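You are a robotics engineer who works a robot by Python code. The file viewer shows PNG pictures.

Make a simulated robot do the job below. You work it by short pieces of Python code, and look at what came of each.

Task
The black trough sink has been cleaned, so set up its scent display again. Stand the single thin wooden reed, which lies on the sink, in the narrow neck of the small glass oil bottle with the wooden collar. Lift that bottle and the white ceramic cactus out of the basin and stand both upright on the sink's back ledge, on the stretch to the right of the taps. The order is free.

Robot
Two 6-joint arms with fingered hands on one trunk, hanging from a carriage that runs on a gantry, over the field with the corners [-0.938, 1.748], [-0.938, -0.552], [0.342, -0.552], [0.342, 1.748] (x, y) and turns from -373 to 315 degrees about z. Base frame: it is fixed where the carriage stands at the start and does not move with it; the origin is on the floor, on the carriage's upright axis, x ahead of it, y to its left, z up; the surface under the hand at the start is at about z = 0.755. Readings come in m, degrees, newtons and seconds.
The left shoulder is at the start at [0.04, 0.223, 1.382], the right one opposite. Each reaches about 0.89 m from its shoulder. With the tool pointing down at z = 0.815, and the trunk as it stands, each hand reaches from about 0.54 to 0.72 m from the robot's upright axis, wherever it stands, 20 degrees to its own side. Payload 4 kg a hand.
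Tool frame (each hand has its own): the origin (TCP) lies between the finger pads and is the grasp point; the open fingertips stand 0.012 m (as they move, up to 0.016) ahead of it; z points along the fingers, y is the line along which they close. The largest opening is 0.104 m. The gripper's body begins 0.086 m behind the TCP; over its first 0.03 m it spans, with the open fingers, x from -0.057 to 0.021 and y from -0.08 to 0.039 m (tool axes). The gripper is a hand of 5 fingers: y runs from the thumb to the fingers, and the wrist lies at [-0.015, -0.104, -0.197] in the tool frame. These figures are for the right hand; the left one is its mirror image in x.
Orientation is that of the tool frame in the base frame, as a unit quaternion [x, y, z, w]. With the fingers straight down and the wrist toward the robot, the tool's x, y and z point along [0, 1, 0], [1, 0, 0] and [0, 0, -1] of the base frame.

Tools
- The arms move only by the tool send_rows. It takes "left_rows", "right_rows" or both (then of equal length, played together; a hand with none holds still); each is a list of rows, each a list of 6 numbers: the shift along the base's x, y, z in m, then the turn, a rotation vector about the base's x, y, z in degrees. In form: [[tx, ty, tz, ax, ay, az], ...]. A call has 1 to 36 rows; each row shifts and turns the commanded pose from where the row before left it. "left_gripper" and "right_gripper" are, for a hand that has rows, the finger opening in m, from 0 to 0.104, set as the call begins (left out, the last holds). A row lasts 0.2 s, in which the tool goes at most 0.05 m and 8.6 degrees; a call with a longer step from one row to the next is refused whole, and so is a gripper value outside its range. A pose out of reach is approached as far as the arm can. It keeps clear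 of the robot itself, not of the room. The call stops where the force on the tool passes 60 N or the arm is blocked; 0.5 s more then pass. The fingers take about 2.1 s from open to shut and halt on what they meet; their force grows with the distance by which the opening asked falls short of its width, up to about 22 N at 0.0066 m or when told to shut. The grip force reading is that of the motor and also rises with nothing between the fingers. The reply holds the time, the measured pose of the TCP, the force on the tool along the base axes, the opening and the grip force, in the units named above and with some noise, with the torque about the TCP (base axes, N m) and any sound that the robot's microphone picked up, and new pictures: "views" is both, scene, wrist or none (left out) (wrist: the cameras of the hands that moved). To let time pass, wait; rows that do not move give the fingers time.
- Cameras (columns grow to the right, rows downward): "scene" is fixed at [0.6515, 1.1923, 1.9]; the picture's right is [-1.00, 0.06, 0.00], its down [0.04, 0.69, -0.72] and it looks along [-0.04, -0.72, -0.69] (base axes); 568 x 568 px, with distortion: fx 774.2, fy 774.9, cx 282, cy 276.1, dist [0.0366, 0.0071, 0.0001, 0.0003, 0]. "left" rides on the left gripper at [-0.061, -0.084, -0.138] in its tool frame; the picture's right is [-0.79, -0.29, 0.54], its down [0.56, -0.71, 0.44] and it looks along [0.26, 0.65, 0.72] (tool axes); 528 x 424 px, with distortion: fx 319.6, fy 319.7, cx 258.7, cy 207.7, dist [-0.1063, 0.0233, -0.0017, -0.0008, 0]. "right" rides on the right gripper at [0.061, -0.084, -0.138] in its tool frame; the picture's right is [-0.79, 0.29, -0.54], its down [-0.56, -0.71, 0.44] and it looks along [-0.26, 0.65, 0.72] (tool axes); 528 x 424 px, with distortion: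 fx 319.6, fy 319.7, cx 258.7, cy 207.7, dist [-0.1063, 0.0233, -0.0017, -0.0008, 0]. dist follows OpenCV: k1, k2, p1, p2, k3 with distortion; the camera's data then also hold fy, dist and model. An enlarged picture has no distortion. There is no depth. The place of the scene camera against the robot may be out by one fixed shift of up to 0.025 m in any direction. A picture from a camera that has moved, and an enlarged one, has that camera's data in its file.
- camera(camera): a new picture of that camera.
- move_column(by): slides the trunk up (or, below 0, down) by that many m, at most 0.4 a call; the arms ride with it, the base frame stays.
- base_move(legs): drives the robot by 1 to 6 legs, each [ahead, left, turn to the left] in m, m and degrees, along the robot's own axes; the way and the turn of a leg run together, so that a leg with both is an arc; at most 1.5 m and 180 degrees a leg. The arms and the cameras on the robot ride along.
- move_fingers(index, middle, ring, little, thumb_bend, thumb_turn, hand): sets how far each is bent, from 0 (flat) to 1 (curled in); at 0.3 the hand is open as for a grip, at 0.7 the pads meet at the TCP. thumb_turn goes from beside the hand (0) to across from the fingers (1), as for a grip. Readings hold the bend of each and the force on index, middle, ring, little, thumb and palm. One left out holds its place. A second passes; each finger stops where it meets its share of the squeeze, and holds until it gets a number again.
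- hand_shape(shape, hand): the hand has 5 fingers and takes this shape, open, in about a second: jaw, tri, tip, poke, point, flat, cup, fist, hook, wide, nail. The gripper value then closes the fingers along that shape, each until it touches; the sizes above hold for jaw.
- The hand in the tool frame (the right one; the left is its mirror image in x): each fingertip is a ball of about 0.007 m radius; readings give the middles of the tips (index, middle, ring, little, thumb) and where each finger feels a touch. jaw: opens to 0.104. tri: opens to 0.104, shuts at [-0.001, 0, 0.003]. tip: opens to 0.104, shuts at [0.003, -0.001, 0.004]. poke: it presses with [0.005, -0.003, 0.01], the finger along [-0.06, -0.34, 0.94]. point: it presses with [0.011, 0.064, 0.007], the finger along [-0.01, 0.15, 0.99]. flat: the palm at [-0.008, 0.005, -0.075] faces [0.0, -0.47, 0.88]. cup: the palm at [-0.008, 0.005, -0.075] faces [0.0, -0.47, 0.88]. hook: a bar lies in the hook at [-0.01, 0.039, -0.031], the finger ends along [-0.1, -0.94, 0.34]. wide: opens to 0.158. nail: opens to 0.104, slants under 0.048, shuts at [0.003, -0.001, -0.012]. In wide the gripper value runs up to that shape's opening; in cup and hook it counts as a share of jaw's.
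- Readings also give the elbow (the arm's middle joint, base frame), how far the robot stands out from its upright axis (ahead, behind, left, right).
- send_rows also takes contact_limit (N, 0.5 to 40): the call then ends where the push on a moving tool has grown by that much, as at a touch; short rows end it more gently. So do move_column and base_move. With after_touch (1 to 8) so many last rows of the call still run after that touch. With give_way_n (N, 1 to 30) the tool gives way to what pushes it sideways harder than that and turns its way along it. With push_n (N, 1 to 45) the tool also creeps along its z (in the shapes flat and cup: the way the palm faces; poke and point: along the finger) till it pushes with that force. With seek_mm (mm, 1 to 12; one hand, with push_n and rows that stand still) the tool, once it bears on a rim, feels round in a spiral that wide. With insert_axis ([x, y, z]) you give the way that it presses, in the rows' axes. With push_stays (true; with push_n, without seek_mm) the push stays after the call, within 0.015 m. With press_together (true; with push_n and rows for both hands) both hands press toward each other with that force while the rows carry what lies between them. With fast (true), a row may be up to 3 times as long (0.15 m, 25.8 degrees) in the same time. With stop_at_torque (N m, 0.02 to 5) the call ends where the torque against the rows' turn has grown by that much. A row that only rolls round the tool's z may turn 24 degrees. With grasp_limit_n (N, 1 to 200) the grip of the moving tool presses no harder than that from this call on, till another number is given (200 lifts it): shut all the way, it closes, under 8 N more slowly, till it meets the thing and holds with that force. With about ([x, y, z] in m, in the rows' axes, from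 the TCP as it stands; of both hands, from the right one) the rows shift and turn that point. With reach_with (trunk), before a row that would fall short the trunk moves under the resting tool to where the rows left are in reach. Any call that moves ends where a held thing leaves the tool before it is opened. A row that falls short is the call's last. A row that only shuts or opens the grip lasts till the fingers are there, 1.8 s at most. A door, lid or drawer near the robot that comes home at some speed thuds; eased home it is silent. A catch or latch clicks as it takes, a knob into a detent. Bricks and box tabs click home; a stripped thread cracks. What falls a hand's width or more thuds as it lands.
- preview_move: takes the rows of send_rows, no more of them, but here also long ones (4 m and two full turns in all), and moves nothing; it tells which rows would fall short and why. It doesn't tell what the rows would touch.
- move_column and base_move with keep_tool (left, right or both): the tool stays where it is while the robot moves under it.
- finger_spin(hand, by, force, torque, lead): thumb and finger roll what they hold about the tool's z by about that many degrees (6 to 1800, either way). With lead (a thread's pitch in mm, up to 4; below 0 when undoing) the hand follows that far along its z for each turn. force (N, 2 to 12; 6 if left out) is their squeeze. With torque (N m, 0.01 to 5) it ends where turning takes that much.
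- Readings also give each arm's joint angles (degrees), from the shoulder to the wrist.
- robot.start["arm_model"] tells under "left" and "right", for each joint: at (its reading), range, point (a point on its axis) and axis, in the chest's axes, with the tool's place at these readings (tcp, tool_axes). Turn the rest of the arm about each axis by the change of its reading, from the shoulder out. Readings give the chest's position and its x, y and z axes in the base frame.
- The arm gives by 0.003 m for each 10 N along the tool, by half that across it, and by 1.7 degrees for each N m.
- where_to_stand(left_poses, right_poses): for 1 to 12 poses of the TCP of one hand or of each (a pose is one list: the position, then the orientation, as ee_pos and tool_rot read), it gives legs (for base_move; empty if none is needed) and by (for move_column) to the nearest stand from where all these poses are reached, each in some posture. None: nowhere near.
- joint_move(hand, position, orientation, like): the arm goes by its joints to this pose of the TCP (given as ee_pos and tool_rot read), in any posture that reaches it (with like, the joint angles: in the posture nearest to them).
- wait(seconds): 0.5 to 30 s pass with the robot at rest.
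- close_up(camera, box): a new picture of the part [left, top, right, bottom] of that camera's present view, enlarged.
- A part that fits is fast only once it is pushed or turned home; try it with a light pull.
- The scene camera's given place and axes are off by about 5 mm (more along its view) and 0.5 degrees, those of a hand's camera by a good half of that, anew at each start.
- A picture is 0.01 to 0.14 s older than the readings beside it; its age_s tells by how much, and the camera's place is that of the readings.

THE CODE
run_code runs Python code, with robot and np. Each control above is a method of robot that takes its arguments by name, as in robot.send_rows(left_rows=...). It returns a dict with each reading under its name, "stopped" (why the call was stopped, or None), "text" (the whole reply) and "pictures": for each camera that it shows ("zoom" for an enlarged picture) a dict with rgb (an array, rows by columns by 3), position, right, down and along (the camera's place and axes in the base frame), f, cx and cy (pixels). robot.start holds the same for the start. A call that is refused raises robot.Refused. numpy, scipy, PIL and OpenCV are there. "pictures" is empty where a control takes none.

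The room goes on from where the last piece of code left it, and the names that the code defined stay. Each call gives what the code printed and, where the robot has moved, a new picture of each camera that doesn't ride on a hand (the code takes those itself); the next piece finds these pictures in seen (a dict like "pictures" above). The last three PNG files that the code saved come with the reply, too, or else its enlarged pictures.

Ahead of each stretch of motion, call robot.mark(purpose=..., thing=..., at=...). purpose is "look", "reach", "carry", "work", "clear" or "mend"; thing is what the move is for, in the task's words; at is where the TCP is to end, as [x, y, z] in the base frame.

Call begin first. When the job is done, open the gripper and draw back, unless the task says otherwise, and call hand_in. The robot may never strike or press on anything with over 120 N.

Request:
begin()

```text
The code runs in /workdir/runs/start0.
time: 0.0
left_ee_pos: [0.5463, 0.2999, 1.182]
left_tool_rot: [0.707, 0.707, 0.0, 0.0]
left_ft_force: [-0.4, 0.7, -0.2]
left_wrist_torque: [-0.02, 0.03, 0.01]
left_opening: 0.1037
left_grip_force: 0.0
left_shape: jaw
left_bend: [0.3, 0.3, 0.3, 0.3, 0.3, 0.98]
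left_finger forces: [0.1, 0.0, 0.1, 0.1, 0.0, 0.0]
left_fingertips: [[-0.0111, 0.0586, 0.0032], [0.01, 0.0588, 0.0042], [0.0313, 0.0593, 0.0001], [0.055, 0.0545, -0.0182], [0.0004, -0.0585, 0.0024]]
left_joint angles: [35.4, 7.1, 0.0, 115.7, 7.7, -113.9, 3.4]
left_elbow: [0.2628, 0.2651, 1.1192]
right_ee_pos: [0.5829, -0.218, 0.9807]
right_tool_rot: [0.707, 0.707, 0.0, 0.0]
right_ft_force: [0.4, -0.2, -0.1]
right_wrist_torque: [0.0, 0.0, -0.01]
right_opening: 0.1038
right_grip_force: 0.0
right_shape: jaw
right_bend: [0.3, 0.3, 0.3, 0.3, 0.3, 0.98]
right_finger forces: [0.0, 0.0, 0.0, 0.0, 0.0, 0.0]
right_fingertips: [[0.0112, 0.0585, 0.0026], [-0.0099, 0.0593, 0.0042], [-0.0307, 0.0595, 0.0002], [-0.055, 0.0552, -0.0176], [-0.0003, -0.0593, 0.0018]]
right_joint angles: [20.5, -8.7, 0.0, 94.8, -8.5, -78.2, -0.7]
right_elbow: [0.1864, -0.1717, 1.0721]
trunk travel left (down, up): [-0.555, 0.245]
robot x, y, heading: [0.0006, 0.0004, -0.1]
stands out: [0.659, 0.094, 0.362, 0.286]
chest position: [-0.0002, -0.0008, 1.3823]
chest axes: [[1.0, 0.0, 0.0], [0.0, 1.0, 0.0], [0.0, 0.0, 1.0]]
at 0 s; pictures: scene
```

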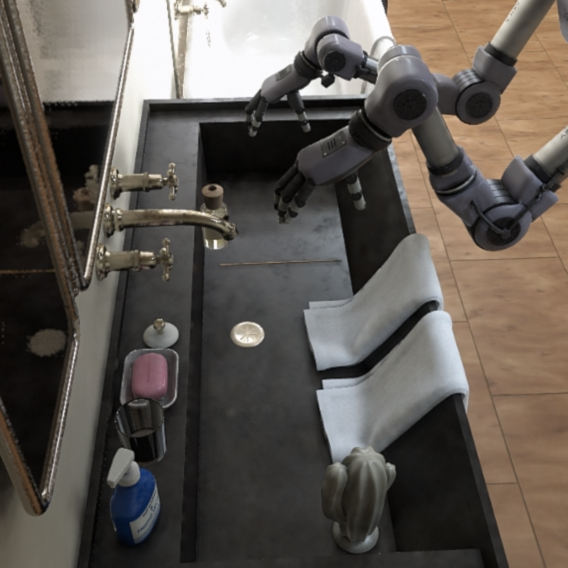

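```python
from PIL import Image
import json
print(robot.start.keys())
print(robot.start["arm_model"])
def save(p,name,s=1):
    im=Image.fromarray(np.asarray(p['rgb']).astype(np.uint8))
    if s!=1: im=im.resize((int(im.width*s),int(im.height*s)),Image.LANCZOS)
    im.save(name)
def meta(p): return {k:v for k,v in p.items() if k!='rgb'}
P={}
for c in ['scene','left','right']:
    r=robot.camera(camera=c)
    P[c]=r['pictures'][c]
    print(c,meta(P[c]))
    save(P[c],c+'0.png',2)
```

```text
dict_keys(['stopped', 'text', 'time', 'left_ee_pos', 'left_tool_rot', 'left_ft_force', 'left_wrist_torque', 'left_opening', 'left_grip_force', 'left_shape', 'left_bend', 'left_finger forces', 'left_fingertips', 'left_joint angles', 'left_elbow', 'right_ee_pos', 'right_tool_rot', 'right_ft_force', 'right_wrist_torque', 'right_opening', 'right_grip_force', 'right_shape', 'right_bend', 'right_finger forces', 'right_fingertips', 'right_joint angles', 'right_elbow', 'trunk travel left (down, up)', 'robot x, y, heading', 'stands out', 'chest position', 'chest axes', 'pictures', 'arm_model'])
{'left': {'at': [35.35, 7.05, 0.0, 115.72, 7.69, -113.87, 3.35], 'range': [[-66.0, 170.0], [-23.0, 147.0], [0.0, 0.0], [2.0, 144.0], [-164.0, 164.0], [-115.0, 115.0], [-172.0, 172.0]], 'point': [[0.04, 0.1524, 0.0], [0.04, 0.223, 0.0], [0.0993, 0.2357, -0.0835], [0.2623, 0.2652, -0.261], [0.3367, 0.2633, -0.1892], [0.4415, 0.3146, -0.0038], [0.4746, 0.3146, -0.0477]], 'axis': [[0.0, -1.0, 0.0], [0.8156, 0.0, 0.5786], [0.0, 0.0, 0.0], [0.071, -0.9924, -0.1001], [-0.4855, 0.0533, -0.8726], [-0.0462, -0.9983, -0.0352], [-0.6018, -0.0003, 0.7987]], 'slides': [False, False, False, False, False, False, False], 'tcp': [0.546, 0.2996, -0.201], 'tool_axes': [[-0.0005, 1.0, 0.0], [1.0, 0.0005, 0.0], [0.0, 0.0,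 -1.0]]}, 'right': {'at': [20.47, -8.69, 0.0, 94.82, -8.5, -78.23, -0.75], 'range': [[-66.0, 170.0], [-23.0, 147.0], [0.0, 0.0], [2.0, 144.0], [-164.0, 164.0], [-115.0, 115.0], [-172.0, 172.0]], 'point': [[0.04, -0.1523, 0.0], [0.04, -0.223, 0.0], [0.0757, -0.2074, -0.0956], [0.1873, -0.171, -0.3081], [0.2895, -0.1677, -0.293], [0.4788, -0.233, -0.204], [0.5119, -0.2329, -0.2479]], 'axis': [[0.0, -1.0, 0.0], [-0.9369, 0.0, -0.3496], [0.0, 0.0, 0.0], [0.0528, -0.9885, -0.1415], [0.9045, -0.0127, 0.4263], [-0.0103, -0.9999, -0.0079], [0.6019, 0.0001, -0.7986]], 'slides': [False, False, False, False, False, False, False], 'tcp': [0.5833, -0.2179, -0.4012], 'tool_axes': [[-0.0001, 1.0, 0.0001], [1.0, 0.0001, 0.0001], [0.0001, 0.0001, -1.0]]}}
scene {'position': array([0.6515, 1.1923, 1.9   ]), 'right': array([-0.9985,  0.0551,  0.    ]), 'down': array([ 0.0381,  0.6894, -0.7233]), 'along': array([-0.0399, -0.7222, -0.6905]), 'f': 774.2, 'cx': 282.0, 'cy': 276.1, 'fy': 774.9, 'dist': array([0.0366, 0.0071, 0.0001, 0.0003, 0.    ]), 'model': 'radial', 'age_s': 0.036}
left {'position': array([0.462 , 0.2377, 1.3189]), 'right': array([-0.2885, -0.7893, -0.5421]), 'down': array([-0.7059,  0.5578, -0.4365]), 'along': array([ 0.6469,  0.2567, -0.7181]), 'f': 319.6, 'cx': 258.7, 'cy': 207.7, 'fy': 319.7, 'dist': array([-0.1063,  0.0233, -0.0017, -0.0008,  0.    ]), 'model': 'radial', 'age_s': 0.018}
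right {'position': array([ 0.4993, -0.1566,  1.1186]), 'right': array([ 0.2896, -0.7884,  0.5428]), 'down': array([-0.7042, -0.5596, -0.4369]), 'along': array([ 0.6482, -0.2558, -0.7173]), 'f': 319.6, 'cx': 258.7, 'cy': 207.7, 'fy': 319.7, 'dist': array([-0.1063,  0.0233, -0.0017, -0.0008,  0.    ]), 'model': 'radial', 'age_s': 0.046}
at 0 s; pictures: scene0.png, left0.png, right0.png
```

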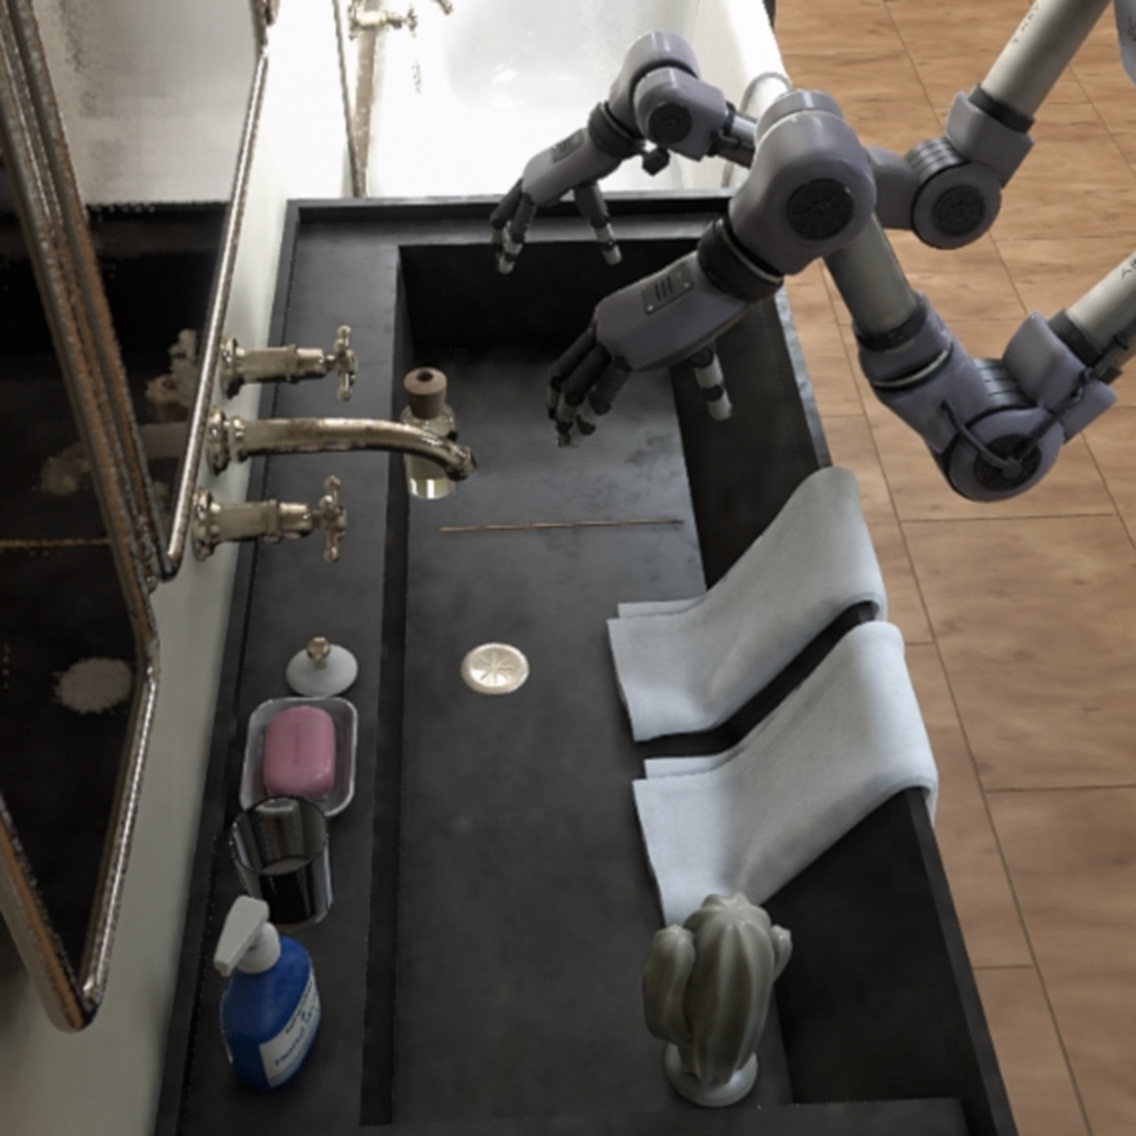

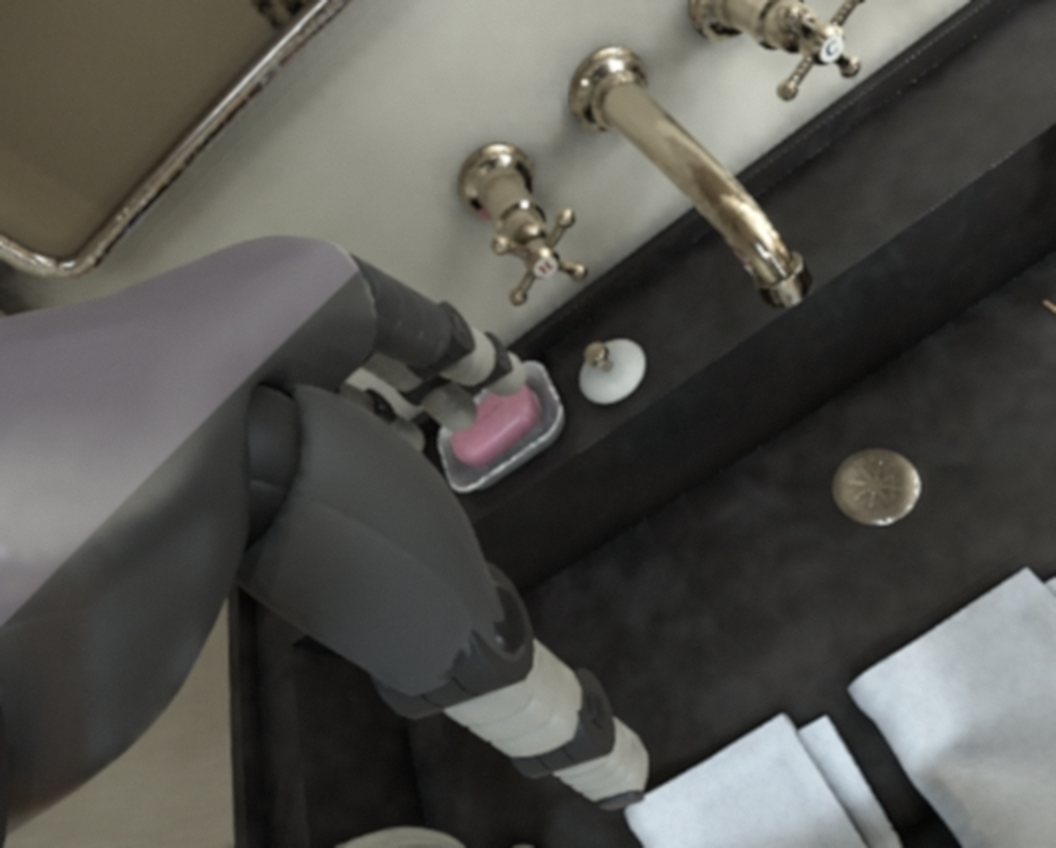

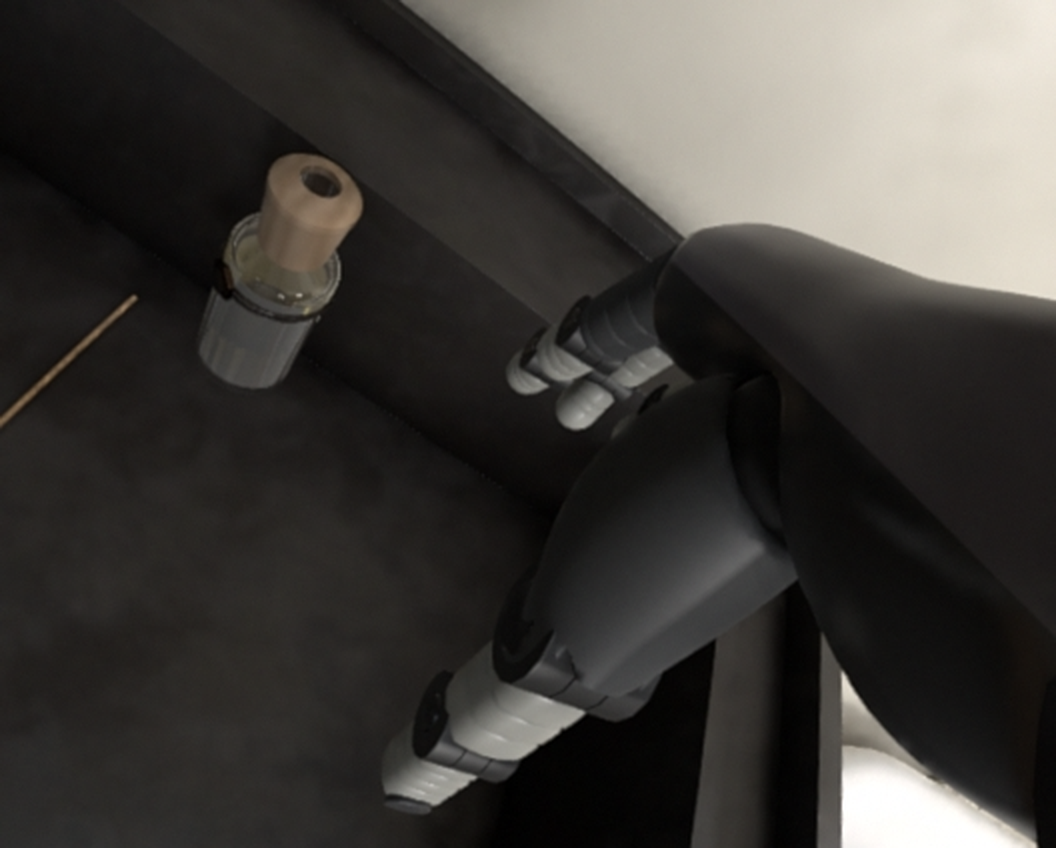

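```python
import cv2
from scipy.spatial.transform import Rotation as Rot
np.set_printoptions(precision=4,suppress=True,linewidth=150)
def ray(p,u,v):
    fx=p['f']; fy=p.get('fy',fx)
    d=p.get('dist',None)
    if d is not None and np.any(np.asarray(d)!=0):
        K=np.array([[fx,0,p['cx']],[0,fy,p['cy']],[0,0,1.]])
        x,y=cv2.undistortPointsIter(np.array([[[u,v]]],float),K,np.asarray(d,float),None,None,(3,100,1e-10))[0,0]
    else: x,y=(u-p['cx'])/fx,(v-p['cy'])/fy
    r=x*np.asarray(p['right'])+y*np.asarray(p['down'])+np.asarray(p['along'])
    return np.asarray(p['position'],float),r/np.linalg.norm(r)
def onz(p,u,v,z):
    o,r=ray(p,u,v); return o+r*(z-o[2])/r[2]
def proj(p,X):
    X=np.asarray(X,float)-np.asarray(p['position'])
    x,y,z=X@np.asarray(p['right']),X@np.asarray(p['down']),X@np.asarray(p['along'])
    x/=z;y/=z
    d=p.get('dist',None)
    if d is not None:
        k1,k2,p1,p2,k3=d; r2=x*x+y*y; s=1+k1*r2+k2*r2*r2+k3*r2**3
        x,y=x*s+2*p1*x*y+p2*(r2+2*x*x), y*s+p1*(r2+2*y*y)+2*p2*x*y
    return np.array([p['cx']+p['f']*x,p['cy']+p.get('fy',p['f'])*y])
def tri(*rays):
    A=np.zeros((3,3));b=np.zeros(3)
    for o,r in rays:
        M=np.eye(3)-np.outer(r,r);A+=M;b+=M@o
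    X=np.linalg.solve(A,b)
    return X,[float(np.linalg.norm(np.cross(X-o,r))) for o,r in rays]
Z={}
def zoom(name,cam,box,gam=1.0):
    r=robot.close_up(camera=cam,box=box); p=r['pictures']['zoom']; Z[name]=p
    a=np.asarray(p['rgb']).astype(float)/255
    Image.fromarray((255*a**gam).astype(np.uint8)).save(name+'.png')
    print(name,a.shape,meta(p))
    return p
zoom('s_b','scene',[170,160,290,280],0.7)
zoom('s_r','scene',[205,190,355,340],0.7)
zoom('r_b','right',[40,60,200,220],0.7)
```

```text
s_b (568, 568, 3) {'position': array([0.6515, 1.1923, 1.9   ]), 'right': array([-0.9985,  0.0551,  0.    ]), 'down': array([ 0.0381,  0.6894, -0.7233]), 'along': array([-0.0399, -0.7222, -0.6905]), 'f': 3666.4, 'cx': 530.1, 'cy': 549.2, 'age_s': 0.036}
s_r (568, 568, 3) {'position': array([0.6515, 1.1923, 1.9   ]), 'right': array([-0.9985,  0.0551,  0.    ]), 'down': array([ 0.0381,  0.6894, -0.7233]), 'along': array([-0.0399, -0.7222, -0.6905]), 'f': 2933.5, 'cx': 291.6, 'cy': 326.0, 'age_s': 0.036}
r_b (425, 528, 3) {'position': array([ 0.4993, -0.1566,  1.1186]), 'right': array([ 0.2896, -0.7884,  0.5428]), 'down': array([-0.7042, -0.5596, -0.4369]), 'along': array([ 0.6482, -0.2558, -0.7173]), 'f': 794.8, 'cx': 628.0, 'cy': 392.0, 'age_s': 0.046}
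at 0 s; pictures: s_b.png, s_r.png, r_b.png
```

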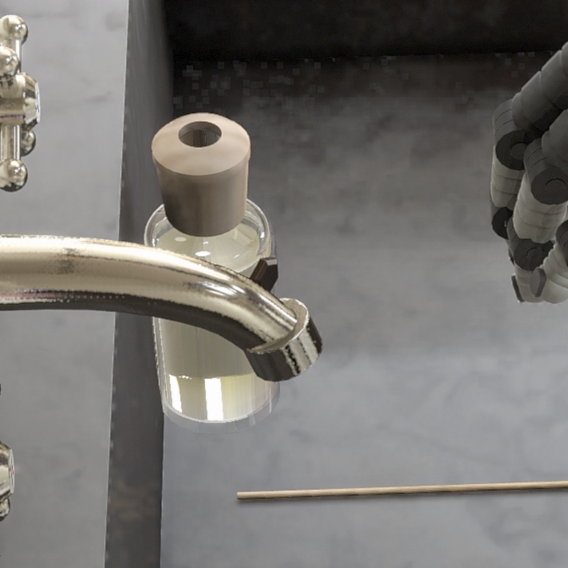

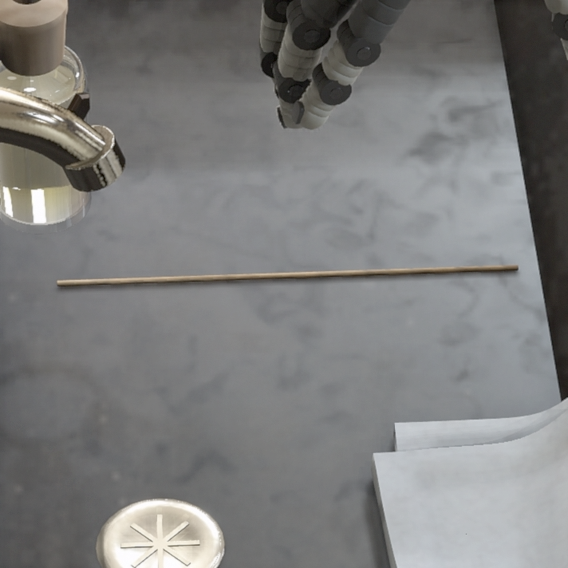

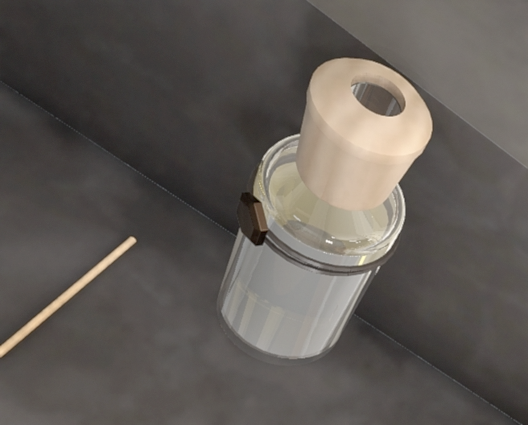

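```python
zoom('s_c','scene',[295,430,425,560],0.7)
zoom('s_l','scene',[100,80,280,260],0.6)
zoom('l_d','left',[368,130,528,290],0.7)
print('hole',tri(ray(Z['s_b'],200,134),ray(Z['r_b'],378,97)))
print('reed end',tri(ray(Z['s_b'],237,495),ray(Z['r_b'],134,239)))
for z in (0.755,0.76):
  print(onz(Z['s_r'],57,283,z),onz(Z['s_r'],518,267,z), onz(Z['r_b'],134,239,z),onz(Z['r_b'],0,352,z))
```

```text
s_c (568, 568, 3) {'position': array([0.6515, 1.1923, 1.9   ]), 'right': array([-0.9985,  0.0551,  0.    ]), 'down': array([ 0.0381,  0.6894, -0.7233]), 'along': array([-0.0399, -0.7222, -0.6905]), 'f': 3391.7, 'cx': -56.7, 'cy': -670.0, 'age_s': 0.036}
s_l (568, 568, 3) {'position': array([0.6515, 1.1923, 1.9   ]), 'right': array([-0.9985,  0.0551,  0.    ]), 'down': array([ 0.0381,  0.6894, -0.7233]), 'along': array([-0.0399, -0.7222, -0.6905]), 'f': 2447.0, 'cx': 574.1, 'cy': 618.2, 'age_s': 0.036}
l_d (425, 528, 3) {'position': array([0.462 , 0.2377, 1.3189]), 'right': array([-0.2885, -0.7893, -0.5421]), 'down': array([-0.7059,  0.5578, -0.4365]), 'along': array([ 0.6469,  0.2567, -0.7181]), 'f': 781.7, 'cx': -215.5, 'cy': 204.6, 'age_s': 0.018}
hole (array([ 0.7242, -0.1023,  0.9205]), [0.0011244445863401087, 0.0011244445863402605])
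reed end (array([ 0.7169, -0.0334,  0.769 ]), [0.0001011048307583457, 0.00010110483075870442])
[ 0.7178 -0.0484  0.755 ] [ 0.4521 -0.0473  0.755 ] [ 0.7255 -0.0285  0.755 ] [ 0.6464 -0.0287  0.755 ]
[ 0.7176 -0.043   0.76  ] [ 0.453  -0.0419  0.76  ] [ 0.7224 -0.0303  0.76  ] [ 0.6444 -0.0305  0.76  ]
at 0 s; pictures: s_c.png, s_l.png, l_d.png
```

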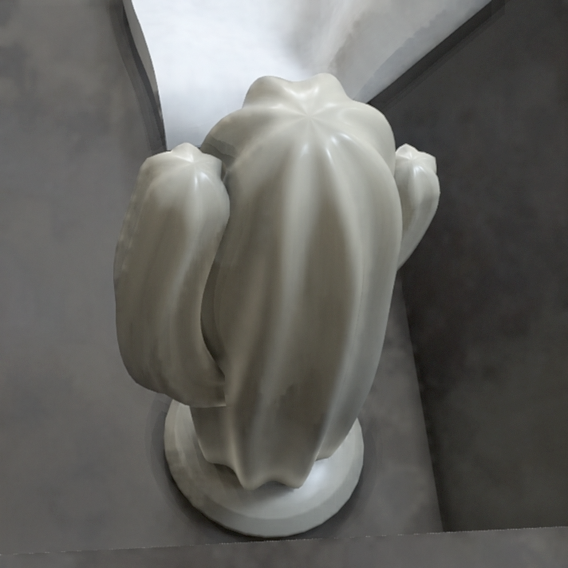

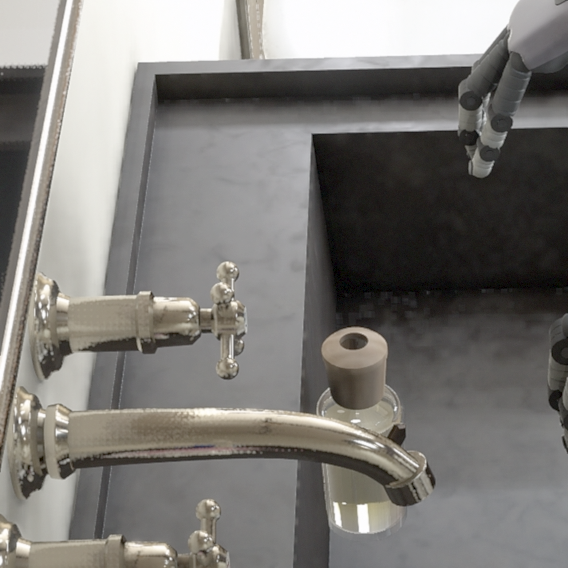

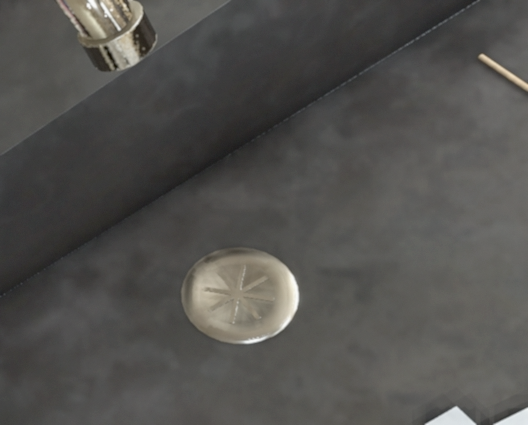

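```python
print('reed end L/R',tri(ray(Z['l_d'],481,56),ray(Z['r_b'],134,239)))
print('reed end L/S',tri(ray(Z['l_d'],481,56),ray(Z['s_b'],237,495)))
print('drain L/S',tri(ray(Z['l_d'],238,294),ray(Z['s_r'],160,544)))
zoom('l_t','left',[215,0,455,192],0.8)
zoom('s_t','scene',[85,150,245,310],0.7)
zoom('r_l','right',[0,0,400,320],0.5)
```

```text
reed end L/R (array([ 0.7182, -0.0335,  0.7692]), [0.0013200968267135674, 0.0013200968267136149])
reed end L/S (array([ 0.7176, -0.0321,  0.7714]), [0.0010680379367438086, 0.001068037936743743])
drain L/S (array([0.6639, 0.1682, 0.7688]), [0.0007659220199404634, 0.0007659220199403896])
l_t (425, 528, 3) {'position': array([0.462 , 0.2377, 1.3189]), 'right': array([-0.2885, -0.7893, -0.5421]), 'down': array([-0.7059,  0.5578, -0.4365]), 'along': array([ 0.6469,  0.2567, -0.7181]), 'f': 650.3, 'cx': 93.3, 'cy': 456.9, 'age_s': 0.018}
s_t (568, 568, 3) {'position': array([0.6515, 1.1923, 1.9   ]), 'right': array([-0.9985,  0.0551,  0.    ]), 'down': array([ 0.0381,  0.6894, -0.7233]), 'along': array([-0.0399, -0.7222, -0.6905]), 'f': 2753.6, 'cx': 699.2, 'cy': 447.6, 'age_s': 0.036}
r_l (425, 528, 3) {'position': array([ 0.4993, -0.1566,  1.1186]), 'right': array([ 0.2896, -0.7884,  0.5428]), 'down': array([-0.7042, -0.5596, -0.4369]), 'along': array([ 0.6482, -0.2558, -0.7173]), 'f': 386.7, 'cx': 345.4, 'cy': 276.9, 'age_s': 0.046}
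at 0 s; pictures: l_t.png, s_t.png, r_l.png
```

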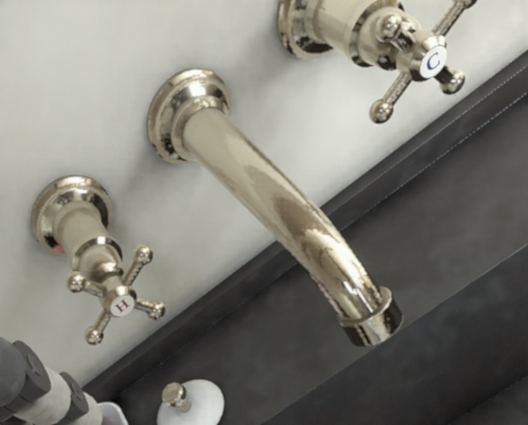

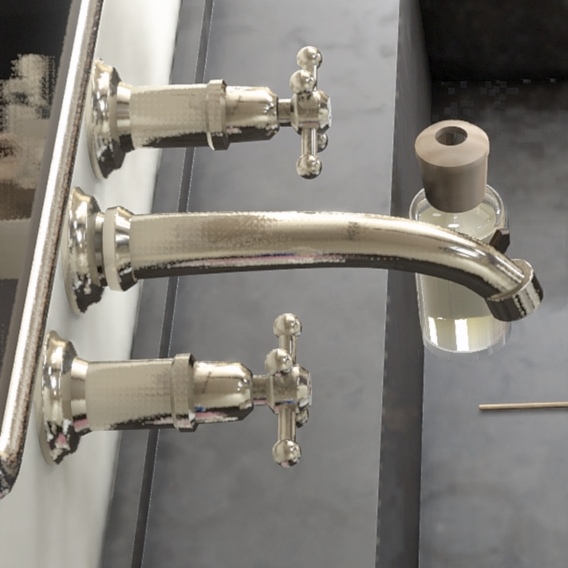

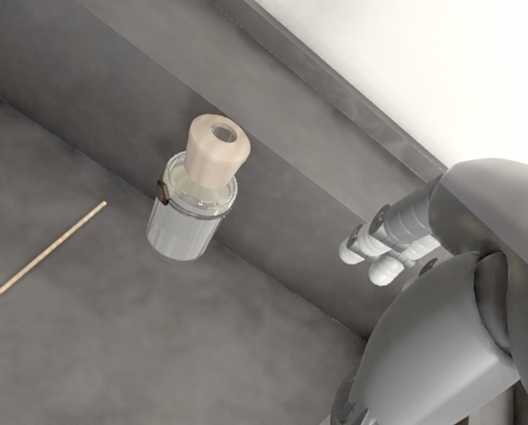

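```python
print('C',tri(ray(Z['l_t'],433,62),ray(Z['s_t'],329,110)))
print('H',tri(ray(Z['l_t'],122,305),ray(Z['s_t'],310,388)))
print('spout',tri(ray(Z['l_t'],375,333),ray(Z['s_t'],520,305)))
print('plug knob',tri(ray(Z['l_t'],173,393),ray(P['scene'],159,323)))
def line_y(p1,uv1,p2,uv2):
    # line parallel to y: intersect in xz
    o1,r1=ray(p1,*uv1);o2,r2=ray(p2,*uv2)
    A=np.array([[r1[0],-r2[0]],[r1[2],-r2[2]]]);t=np.linalg.solve(A,[o2[0]-o1[0],o2[2]-o1[2]])
    return o1+t[0]*r1,o2+t[1]*r2
print('ledge front edge',line_y(Z['s_l'],(307,250),Z['r_l'],(160,76)))
print('ledge front edge',line_y(Z['s_t'],(385,400),Z['l_t'],(400,335)))
print('floor back edge',line_y(Z['s_t'],(420,500),Z['r_l'],(100,165)))
print('floor back edge',line_y(Z['s_t'],(420,500),Z['l_d'],(240,147)))
print('ledge back edge',line_y(Z['s_l'],(146,220),Z['r_l'],(330,110)))
for z in (0.88,0.89,0.9):
    print(z,[onz(Z['s_l'],*uv,z) for uv in [(312,134),(158,100),(568,127),(137,63)]])
for z in (0.76,0.77):
    print(z,'floor',[onz(Z['s_l'],*uv,z) for uv in [(336,292),(568,285)]],[onz(Z['s_r'],*uv,z) for uv in [(497,0),(560,400),(373,453),(395,423)]],onz(Z['s_c'],443,530,z),onz(Z['s_c'],405,300,z))
    print('reed',onz(Z['s_r'],57,283,z),onz(Z['s_r'],518,267,z))
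    print('cactus base',onz(Z['s_c'],164,450,z),onz(Z['s_c'],364,450,z),onz(Z['s_c'],264,538,z))
zoom('l_c','left',[130,330,330,424],0.7)
zoom('s_all','scene',[240,330,478,568],0.6)
```

```text
C (array([0.775 , 0.0703, 1.0701]), [0.00037045737857290445, 0.0003704573785728465])
H (array([0.7754, 0.2736, 1.0678]), [6.307126836366895e-05, 6.307126836375967e-05])
spout (array([0.6825, 0.1734, 1.0264]), [0.00018887715263811086, 0.00018887715263798786])
plug knob (array([0.8095, 0.2914, 0.9403]), [2.5371290619667913e-05, 2.53712906198008e-05])
ledge front edge (array([ 0.7611, -0.2464,  0.8941]), array([ 0.7611, -0.0331,  0.8941]))
ledge front edge (array([0.759 , 0.108 , 0.9071]), array([0.759 , 0.1361, 0.9071]))
floor back edge (array([0.7515, 0.0411, 0.7656]), array([ 0.7515, -0.0032,  0.7656]))
floor back edge (array([0.7507, 0.0496, 0.7739]), array([0.7507, 0.1048, 0.7739]))
ledge back edge (array([ 0.8765, -0.2843,  0.8979]), array([ 0.8765, -0.1497,  0.8979]))
0.88 [array([ 0.7624, -0.4187,  0.88  ]), array([ 0.8828, -0.4736,  0.88  ]), array([ 0.5672, -0.4177,  0.88  ]), array([ 0.903 , -0.5293,  0.88  ])]
0.89 [array([ 0.7613, -0.4029,  0.89  ]), array([ 0.8805, -0.4572,  0.89  ]), array([ 0.568 , -0.4019,  0.89  ]), array([ 0.9006, -0.5124,  0.89  ])]
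0.9 [array([ 0.7602, -0.3871,  0.9   ]), array([ 0.8782, -0.4409,  0.9   ]), array([ 0.5689, -0.3861,  0.9   ]), array([ 0.8981, -0.4955,  0.9   ])]
0.76 floor [array([ 0.7516, -0.3802,  0.76  ]), array([ 0.5695, -0.3794,  0.76  ])] [array([ 0.4384, -0.2931,  0.76  ]), array([0.4419, 0.0667, 0.76  ]), array([0.5473, 0.1012, 0.76  ]), array([0.5337, 0.0794, 0.76  ])] [0.4425 0.626  0.76  ] [0.442  0.5348 0.76  ]
reed [ 0.7176 -0.043   0.76  ] [ 0.453  -0.0419  0.76  ]
cactus base [0.5383 0.5901 0.76  ] [0.4661 0.594  0.76  ] [0.5063 0.6254 0.76  ]
0.77 floor [array([ 0.7507, -0.3664,  0.77  ]), array([ 0.5702, -0.3656,  0.77  ])] [array([ 0.4403, -0.28  ,  0.77  ]), array([0.4438, 0.0766, 0.77  ]), array([0.5482, 0.1108, 0.77  ]), array([0.5347, 0.0891, 0.77  ])] [0.4443 0.6309 0.77  ] [0.4438 0.5406 0.77  ]
reed [ 0.717  -0.0321  0.77  ] [ 0.4547 -0.0311  0.77  ]
cactus base [0.5393 0.5953 0.77  ] [0.4677 0.5993 0.77  ] [0.5076 0.6304 0.77  ]
l_c (425, 528, 3) {'position': array([0.462 , 0.2377, 1.3189]), 'right': array([-0.2885, -0.7893, -0.5421]), 'down': array([-0.7059,  0.5578, -0.4365]), 'along': array([ 0.6469,  0.2567, -0.7181]), 'f': 791.4, 'cx': 340.4, 'cy': -180.9, 'age_s': 0.018}
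s_all (568, 568, 3) {'position': array([0.6515, 1.1923, 1.9   ]), 'right': array([-0.9985,  0.0551,  0.    ]), 'down': array([ 0.0381,  0.6894, -0.7233]), 'along': array([-0.0399, -0.7222, -0.6905]), 'f': 1852.3, 'cx': 100.3, 'cy': -127.3, 'age_s': 0.036}
at 0 s; pictures: l_c.png, s_all.png
```

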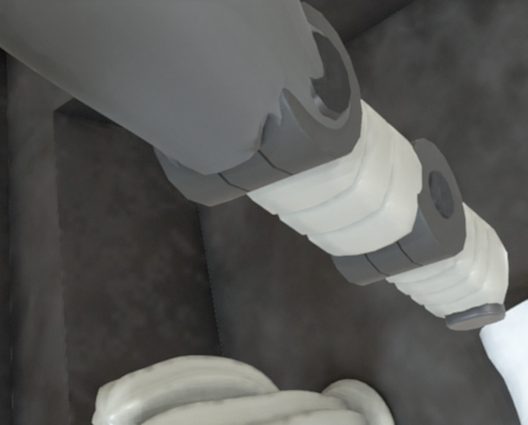

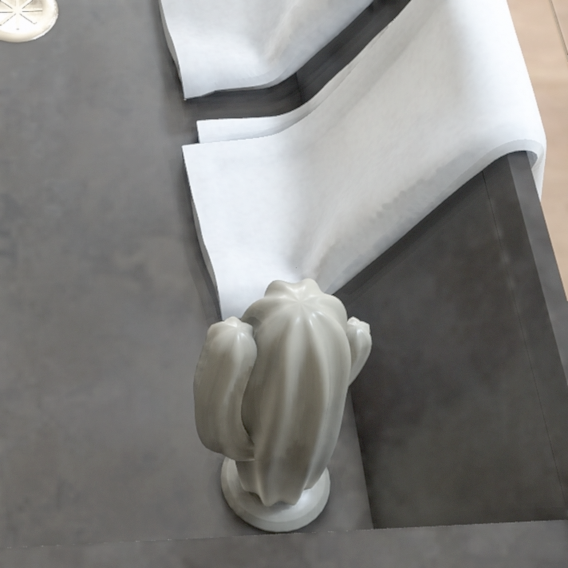

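```python
def ony(p,u,v,y):
    o,r=ray(p,u,v); return o+r*(y-o[1])/r[1]
def onx(p,u,v,x):
    o,r=ray(p,u,v); return o+r*(x-o[0])/r[0]
print('cactus top',ony(Z['s_c'],310,115,0.597))
print('big arm top',tri(ray(Z['s_c'],183,158),ray(Z['l_c'],100,405)))
for zz in(0.93,0.95,0.97): print('small arm',onz(Z['s_c'],412,155,zz))
print('hole edges',onz(Z['s_b'],178,134,0.9205),onz(Z['s_b'],222,134,0.9205))
print('collar wide',ony(Z['s_b'],152,152,-0.102),ony(Z['s_b'],250,148,-0.102))
print('collar low',ony(Z['s_b'],166,213,-0.102),ony(Z['s_b'],245,210,-0.102))
print('body top',ony(Z['s_b'],145,236,-0.102),ony(Z['s_b'],274,236,-0.102))
print('body low',ony(Z['s_b'],161,400,-0.102),ony(Z['s_b'],280,395,-0.102))
zoom('s_m','scene',[0,0,300,300],0.7)
zoom('l_m','left',[0,0,264,212],0.8)
zoom('s_f','scene',[330,80,530,280],0.6)
```

```text
cactus top [0.5028 0.597  0.9826]
big arm top (array([0.5447, 0.6012, 0.9689]), [0.0019272899535765836, 0.0019272899535765567])
small arm [0.4627 0.58   0.93  ]
small arm [0.4666 0.5927 0.95  ]
small arm [0.4705 0.6053 0.97  ]
hole edges [ 0.7347 -0.1042  0.9205] [ 0.7154 -0.1032  0.9205]
collar wide [ 0.7466 -0.102   0.9128] [ 0.7035 -0.102   0.9132]
collar low [ 0.7428 -0.102   0.8785] [ 0.7075 -0.102   0.8787]
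body top [ 0.753  -0.102   0.8659] [ 0.6953 -0.102   0.8633]
body low [ 0.7527 -0.102   0.7679] [ 0.6971 -0.102   0.7684]
s_m (568, 568, 3) {'position': array([0.6515, 1.1923, 1.9   ]), 'right': array([-0.9985,  0.0551,  0.    ]), 'down': array([ 0.0381,  0.6894, -0.7233]), 'along': array([-0.0399, -0.7222, -0.6905]), 'f': 1472.0, 'cx': 533.6, 'cy': 522.3, 'age_s': 0.036}
l_m (425, 528, 3) {'position': array([0.462 , 0.2377, 1.3189]), 'right': array([-0.2885, -0.7893, -0.5421]), 'down': array([-0.7059,  0.5578, -0.4365]), 'along': array([ 0.6469,  0.2567, -0.7181]), 'f': 579.4, 'cx': 517.7, 'cy': 415.2, 'age_s': 0.018}
s_f (568, 568, 3) {'position': array([0.6515, 1.1923, 1.9   ]), 'right': array([-0.9985,  0.0551,  0.    ]), 'down': array([ 0.0381,  0.6894, -0.7233]), 'along': array([-0.0399, -0.7222, -0.6905]), 'f': 2206.5, 'cx': -136.2, 'cy': 556.9, 'age_s': 0.036}
at 0 s; pictures: s_m.png, l_m.png, s_f.png
```

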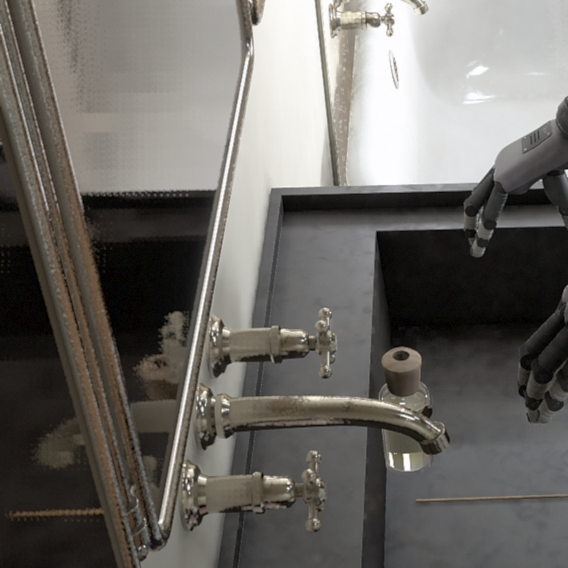

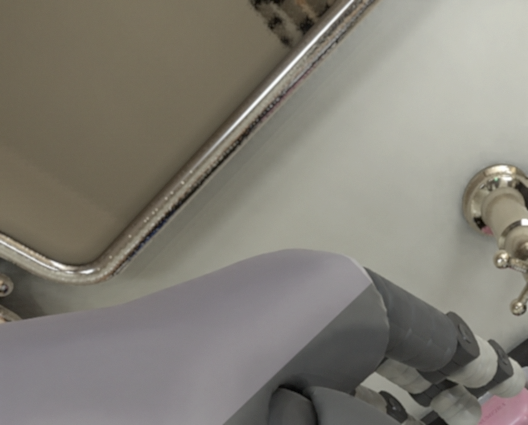

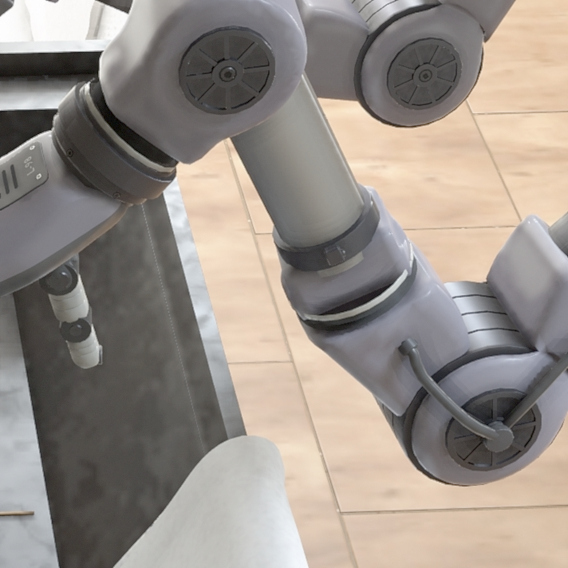

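```python
print('mirror corner',tri(ray(Z['s_m'],160,542),ray(Z['l_m'],88,275)))
print('mirror bottom',line_y(Z['s_m'],(213,260),Z['l_m'],(250,125)))
for x in (0.86,0.87,0.88):
    print(x,'mirror far corner',onx(Z['s_m'],249,48,x),'wing near',onx(P['scene'],77,325,x))
for z in (1.22,1.25): print('left wing far corner',onz(P['scene'],35,513,z))
for z in (0.9,0.92,0.94):
    print(z,'rim',onz(Z['s_f'],180,190,z),onz(Z['s_f'],245,430,z),onz(Z['s_f'],226,437,z),onz(Z['s_all'],568,400,z))
print('backsplash',line_y(Z['s_l'],(137,220),Z['r_l'],(330,85)),line_y(Z['s_l'],(120,220),Z['r_l'],(330,75)))
zoom('s_w','scene',[90,0,210,120],0.8)
```

```text
mirror corner (array([0.8535, 0.5061, 1.239 ]), [2.2388955565869505e-06, 2.238895556495876e-06])
mirror bottom (array([0.8544, 0.174 , 1.2327]), array([0.8544, 0.3561, 1.2327]))
0.86 mirror far corner [ 0.86   -0.2211  1.223 ] wing near [0.86   0.5533 1.2217]
0.87 mirror far corner [ 0.87   -0.2889  1.1905] wing near [0.87   0.5226 1.1891]
0.88 mirror far corner [ 0.88   -0.3567  1.158 ] wing near [0.88   0.492  1.1566]
left wing far corner [0.8667 0.796  1.22  ]
left wing far corner [0.8572 0.8134 1.25  ]
0.9 rim [ 0.3195 -0.2614  0.9   ] [0.3208 0.0329 0.9   ] [0.3354 0.0396 0.9   ] [0.3378 0.6211 0.9   ]
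0.92 rim [ 0.3261 -0.2323  0.92  ] [0.3274 0.0561 0.92  ] [0.3417 0.0627 0.92  ] [0.3441 0.6325 0.92  ]
0.94 rim [ 0.3328 -0.2032  0.94  ] [0.334  0.0793 0.94  ] [0.348  0.0857 0.94  ] [0.3504 0.6439 0.94  ]
backsplash (array([ 0.8783, -0.2551,  0.918 ]), array([ 0.8783, -0.1361,  0.918 ])) (array([ 0.8896, -0.2526,  0.9201]), array([ 0.8896, -0.1303,  0.9201]))
s_w (568, 568, 3) {'position': array([0.6515, 1.1923, 1.9   ]), 'right': array([-0.9985,  0.0551,  0.    ]), 'down': array([ 0.0381,  0.6894, -0.7233]), 'along': array([-0.0399, -0.7222, -0.6905]), 'f': 3676.5, 'cx': 908.4, 'cy': 1304.8, 'age_s': 0.036}
at 0 s; pictures: s_w.png
```

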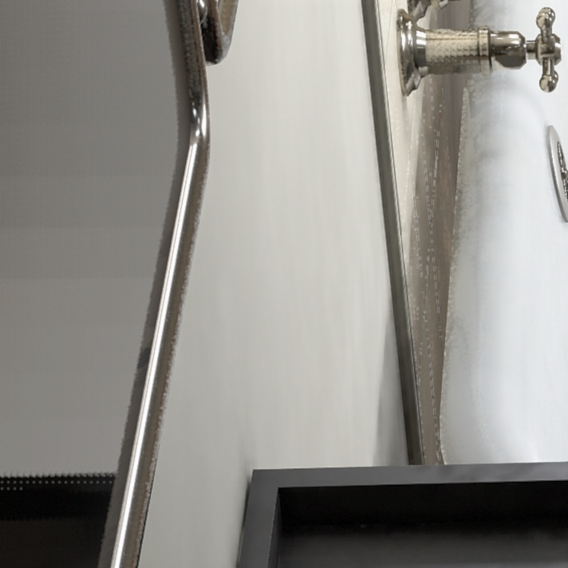

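```python
from scipy.optimize import least_squares
AM=robot.start['arm_model']
def fk(hand,q,base=(0,0,0,1.382)):
    m=AM[hand]; R=np.eye(3); t=np.zeros(3); pts=[]; axs=[]
    for i in range(7):
        a=np.array(m['axis'][i]); p=np.array(m['point'][i])
        pts.append(R@p+t); axs.append(R@a)
        if np.linalg.norm(a)<0.5: continue
        Ri=Rot.from_rotvec(a/np.linalg.norm(a)*np.radians(q[i]-m['at'][i])).as_matrix()
        t=R@(p-Ri@p)+t; R=R@Ri
    T=R@np.array(m['tcp'])+t; Rt=R@np.array(m['tool_axes']).T
    B=Rot.from_euler('z',base[2],degrees=True).as_matrix(); o=np.array([base[0],base[1],base[3]])
    return B@T+o,B@Rt,[B@p+o for p in pts],[B@a for a in axs]
idx=[0,1,3,4,5,6]
def ik(hand,pos,Rm,q0,base=(0,0,0,1.382)):
    rg=np.array(AM[hand]['range'])[idx]
    def f(x):
        q=np.zeros(7);q[idx]=x
        T,Rt,_,_=fk(hand,q,base)
        return np.r_[(T-pos),0.2*Rot.from_matrix(Rt@Rm.T).as_rotvec()]
    x0=np.clip(np.array(q0,float)[idx],rg[:,0]+1e-3,rg[:,1]-1e-3)
    s=least_squares(f,x0,bounds=(rg[:,0],rg[:,1]),x_scale=50)
    q=np.zeros(7);q[idx]=s.x
    return q,np.linalg.norm(s.fun)
def ikall(hand,pos,Rm,base,n=14):
    rs=np.random.RandomState(0);out=[]
    for k in range(n):
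        q0=[rs.uniform(0,60),rs.uniform(0,40),0,rs.uniform(40,110),rs.uniform(-150,150),rs.uniform(-100,100),rs.uniform(-160,160)]
        q,e=ik(hand,pos,Rm,q0,base)
        if e<1e-3 and not any(np.abs(q-o).max()<2 for o in out): out.append(q)
    return out
def Rside(head,tilt):
    # right hand, index side up; z heading 'head', tilted down by 'tilt'
    h,t=np.radians(head),np.radians(tilt)
    z=np.array([np.cos(h)*np.cos(t),np.sin(h)*np.cos(t),-np.sin(t)]); y=np.array([np.sin(h),-np.cos(h),0.]); return np.c_[np.cross(y,z),y,z]
def RsideL(head,tilt):
    R=Rside(head,tilt); return np.c_[-R[:,0],-R[:,1],R[:,2]]
R2=Rside(180,90); R1=Rside(0,90)
print(R2)
for base in [(0,0,0,1.382),(0.1,0,0,1.382),(0.1,-0.1,0,1.382),(0.1,0.1,0,1.382)]:
    print('BASE',base)
    for nm,pos,Rm in [('R2',(0.5,-0.032,0.771),R2),('R1',(0.63,-0.032,0.771),R1),('ins hi',(0.724,-0.102,1.15),Rside(20,0)),('ins lo',(0.724,-0.102,0.99),Rside(20,0)),('grasp',(0.724,-0.102,0.896),Rside(5,30)),('place',(0.815,-0.29,1.03),Rside(5,30))]:
        print(' ',nm,[np.round(q).astype(int).tolist() for q in ikall('right',np.array(pos),Rm,base,8)])
```

```text
[[-1.  0. -0.]
 [ 0.  1.  0.]
 [ 0.  0. -1.]]
BASE (0, 0, 0, 1.382)
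  R2 [[28, -14, 0, 48, 26, -74, -90], [30, -4, 0, 32, -143, 67, 75]]
  R1 []
  ins hi [[22, -16, 0, 90, 124, 27, -53]]
  ins lo [[26, -18, 0, 56, 61, 28, 15]]
  grasp []
  place [[51, -3, 0, 19, -79, -36, 162], [48, 2, 0, 46, 132, 44, -54]]
BASE (0.1, 0, 0, 1.382)
  R2 [[7, -18, 0, 77, 19, -84, -90], [8, -4, 0, 66, -146, 76, 81]]
  R1 []
  ins hi [[4, -21, 0, 110, 134, 24, -69]]
  ins lo [[4, -22, 0, 85, 67, 19, 1]]
  grasp [[13, -23, 0, 73, 98, 46, -39]]
  place [[26, -7, 0, 65, -60, -45, 133], [25, 4, 0, 84, 143, 55, -67]]
BASE (0.1, -0.1, 0, 1.382)
  R2 [[11, -15, 0, 59, -156, 70, 84]]
  R1 []
  ins hi []
  ins lo []
  grasp []
  place [[27, -17, 0, 59, -75, -48, 141], [26, -10, 0, 82, 127, 55, -64]]
BASE (0.1, 0.1, 0, 1.382)
  R2 [[6, -5, 0, 82, 32, -88, -90], [7, 7, 0, 66, -135, 79, 78]]
  R1 [[36, -14, 0, 34, 132, 82, -69]]
  ins hi [[6, -15, 0, 95, -70, -19, 144], [5, 0, 0, 114, 148, 33, -62]]
  ins lo [[3, -6, 0, 91, 99, 17, -15]]
  grasp [[12, -13, 0, 57, -91, -40, 165], [10, -10, 0, 82, 117, 44, -48]]
  place [[27, 4, 0, 65, -47, -42, 129], [26, 17, 0, 79, 156, 51, -67]]
at 0 s; pictures: none, as the robot has not moved
```

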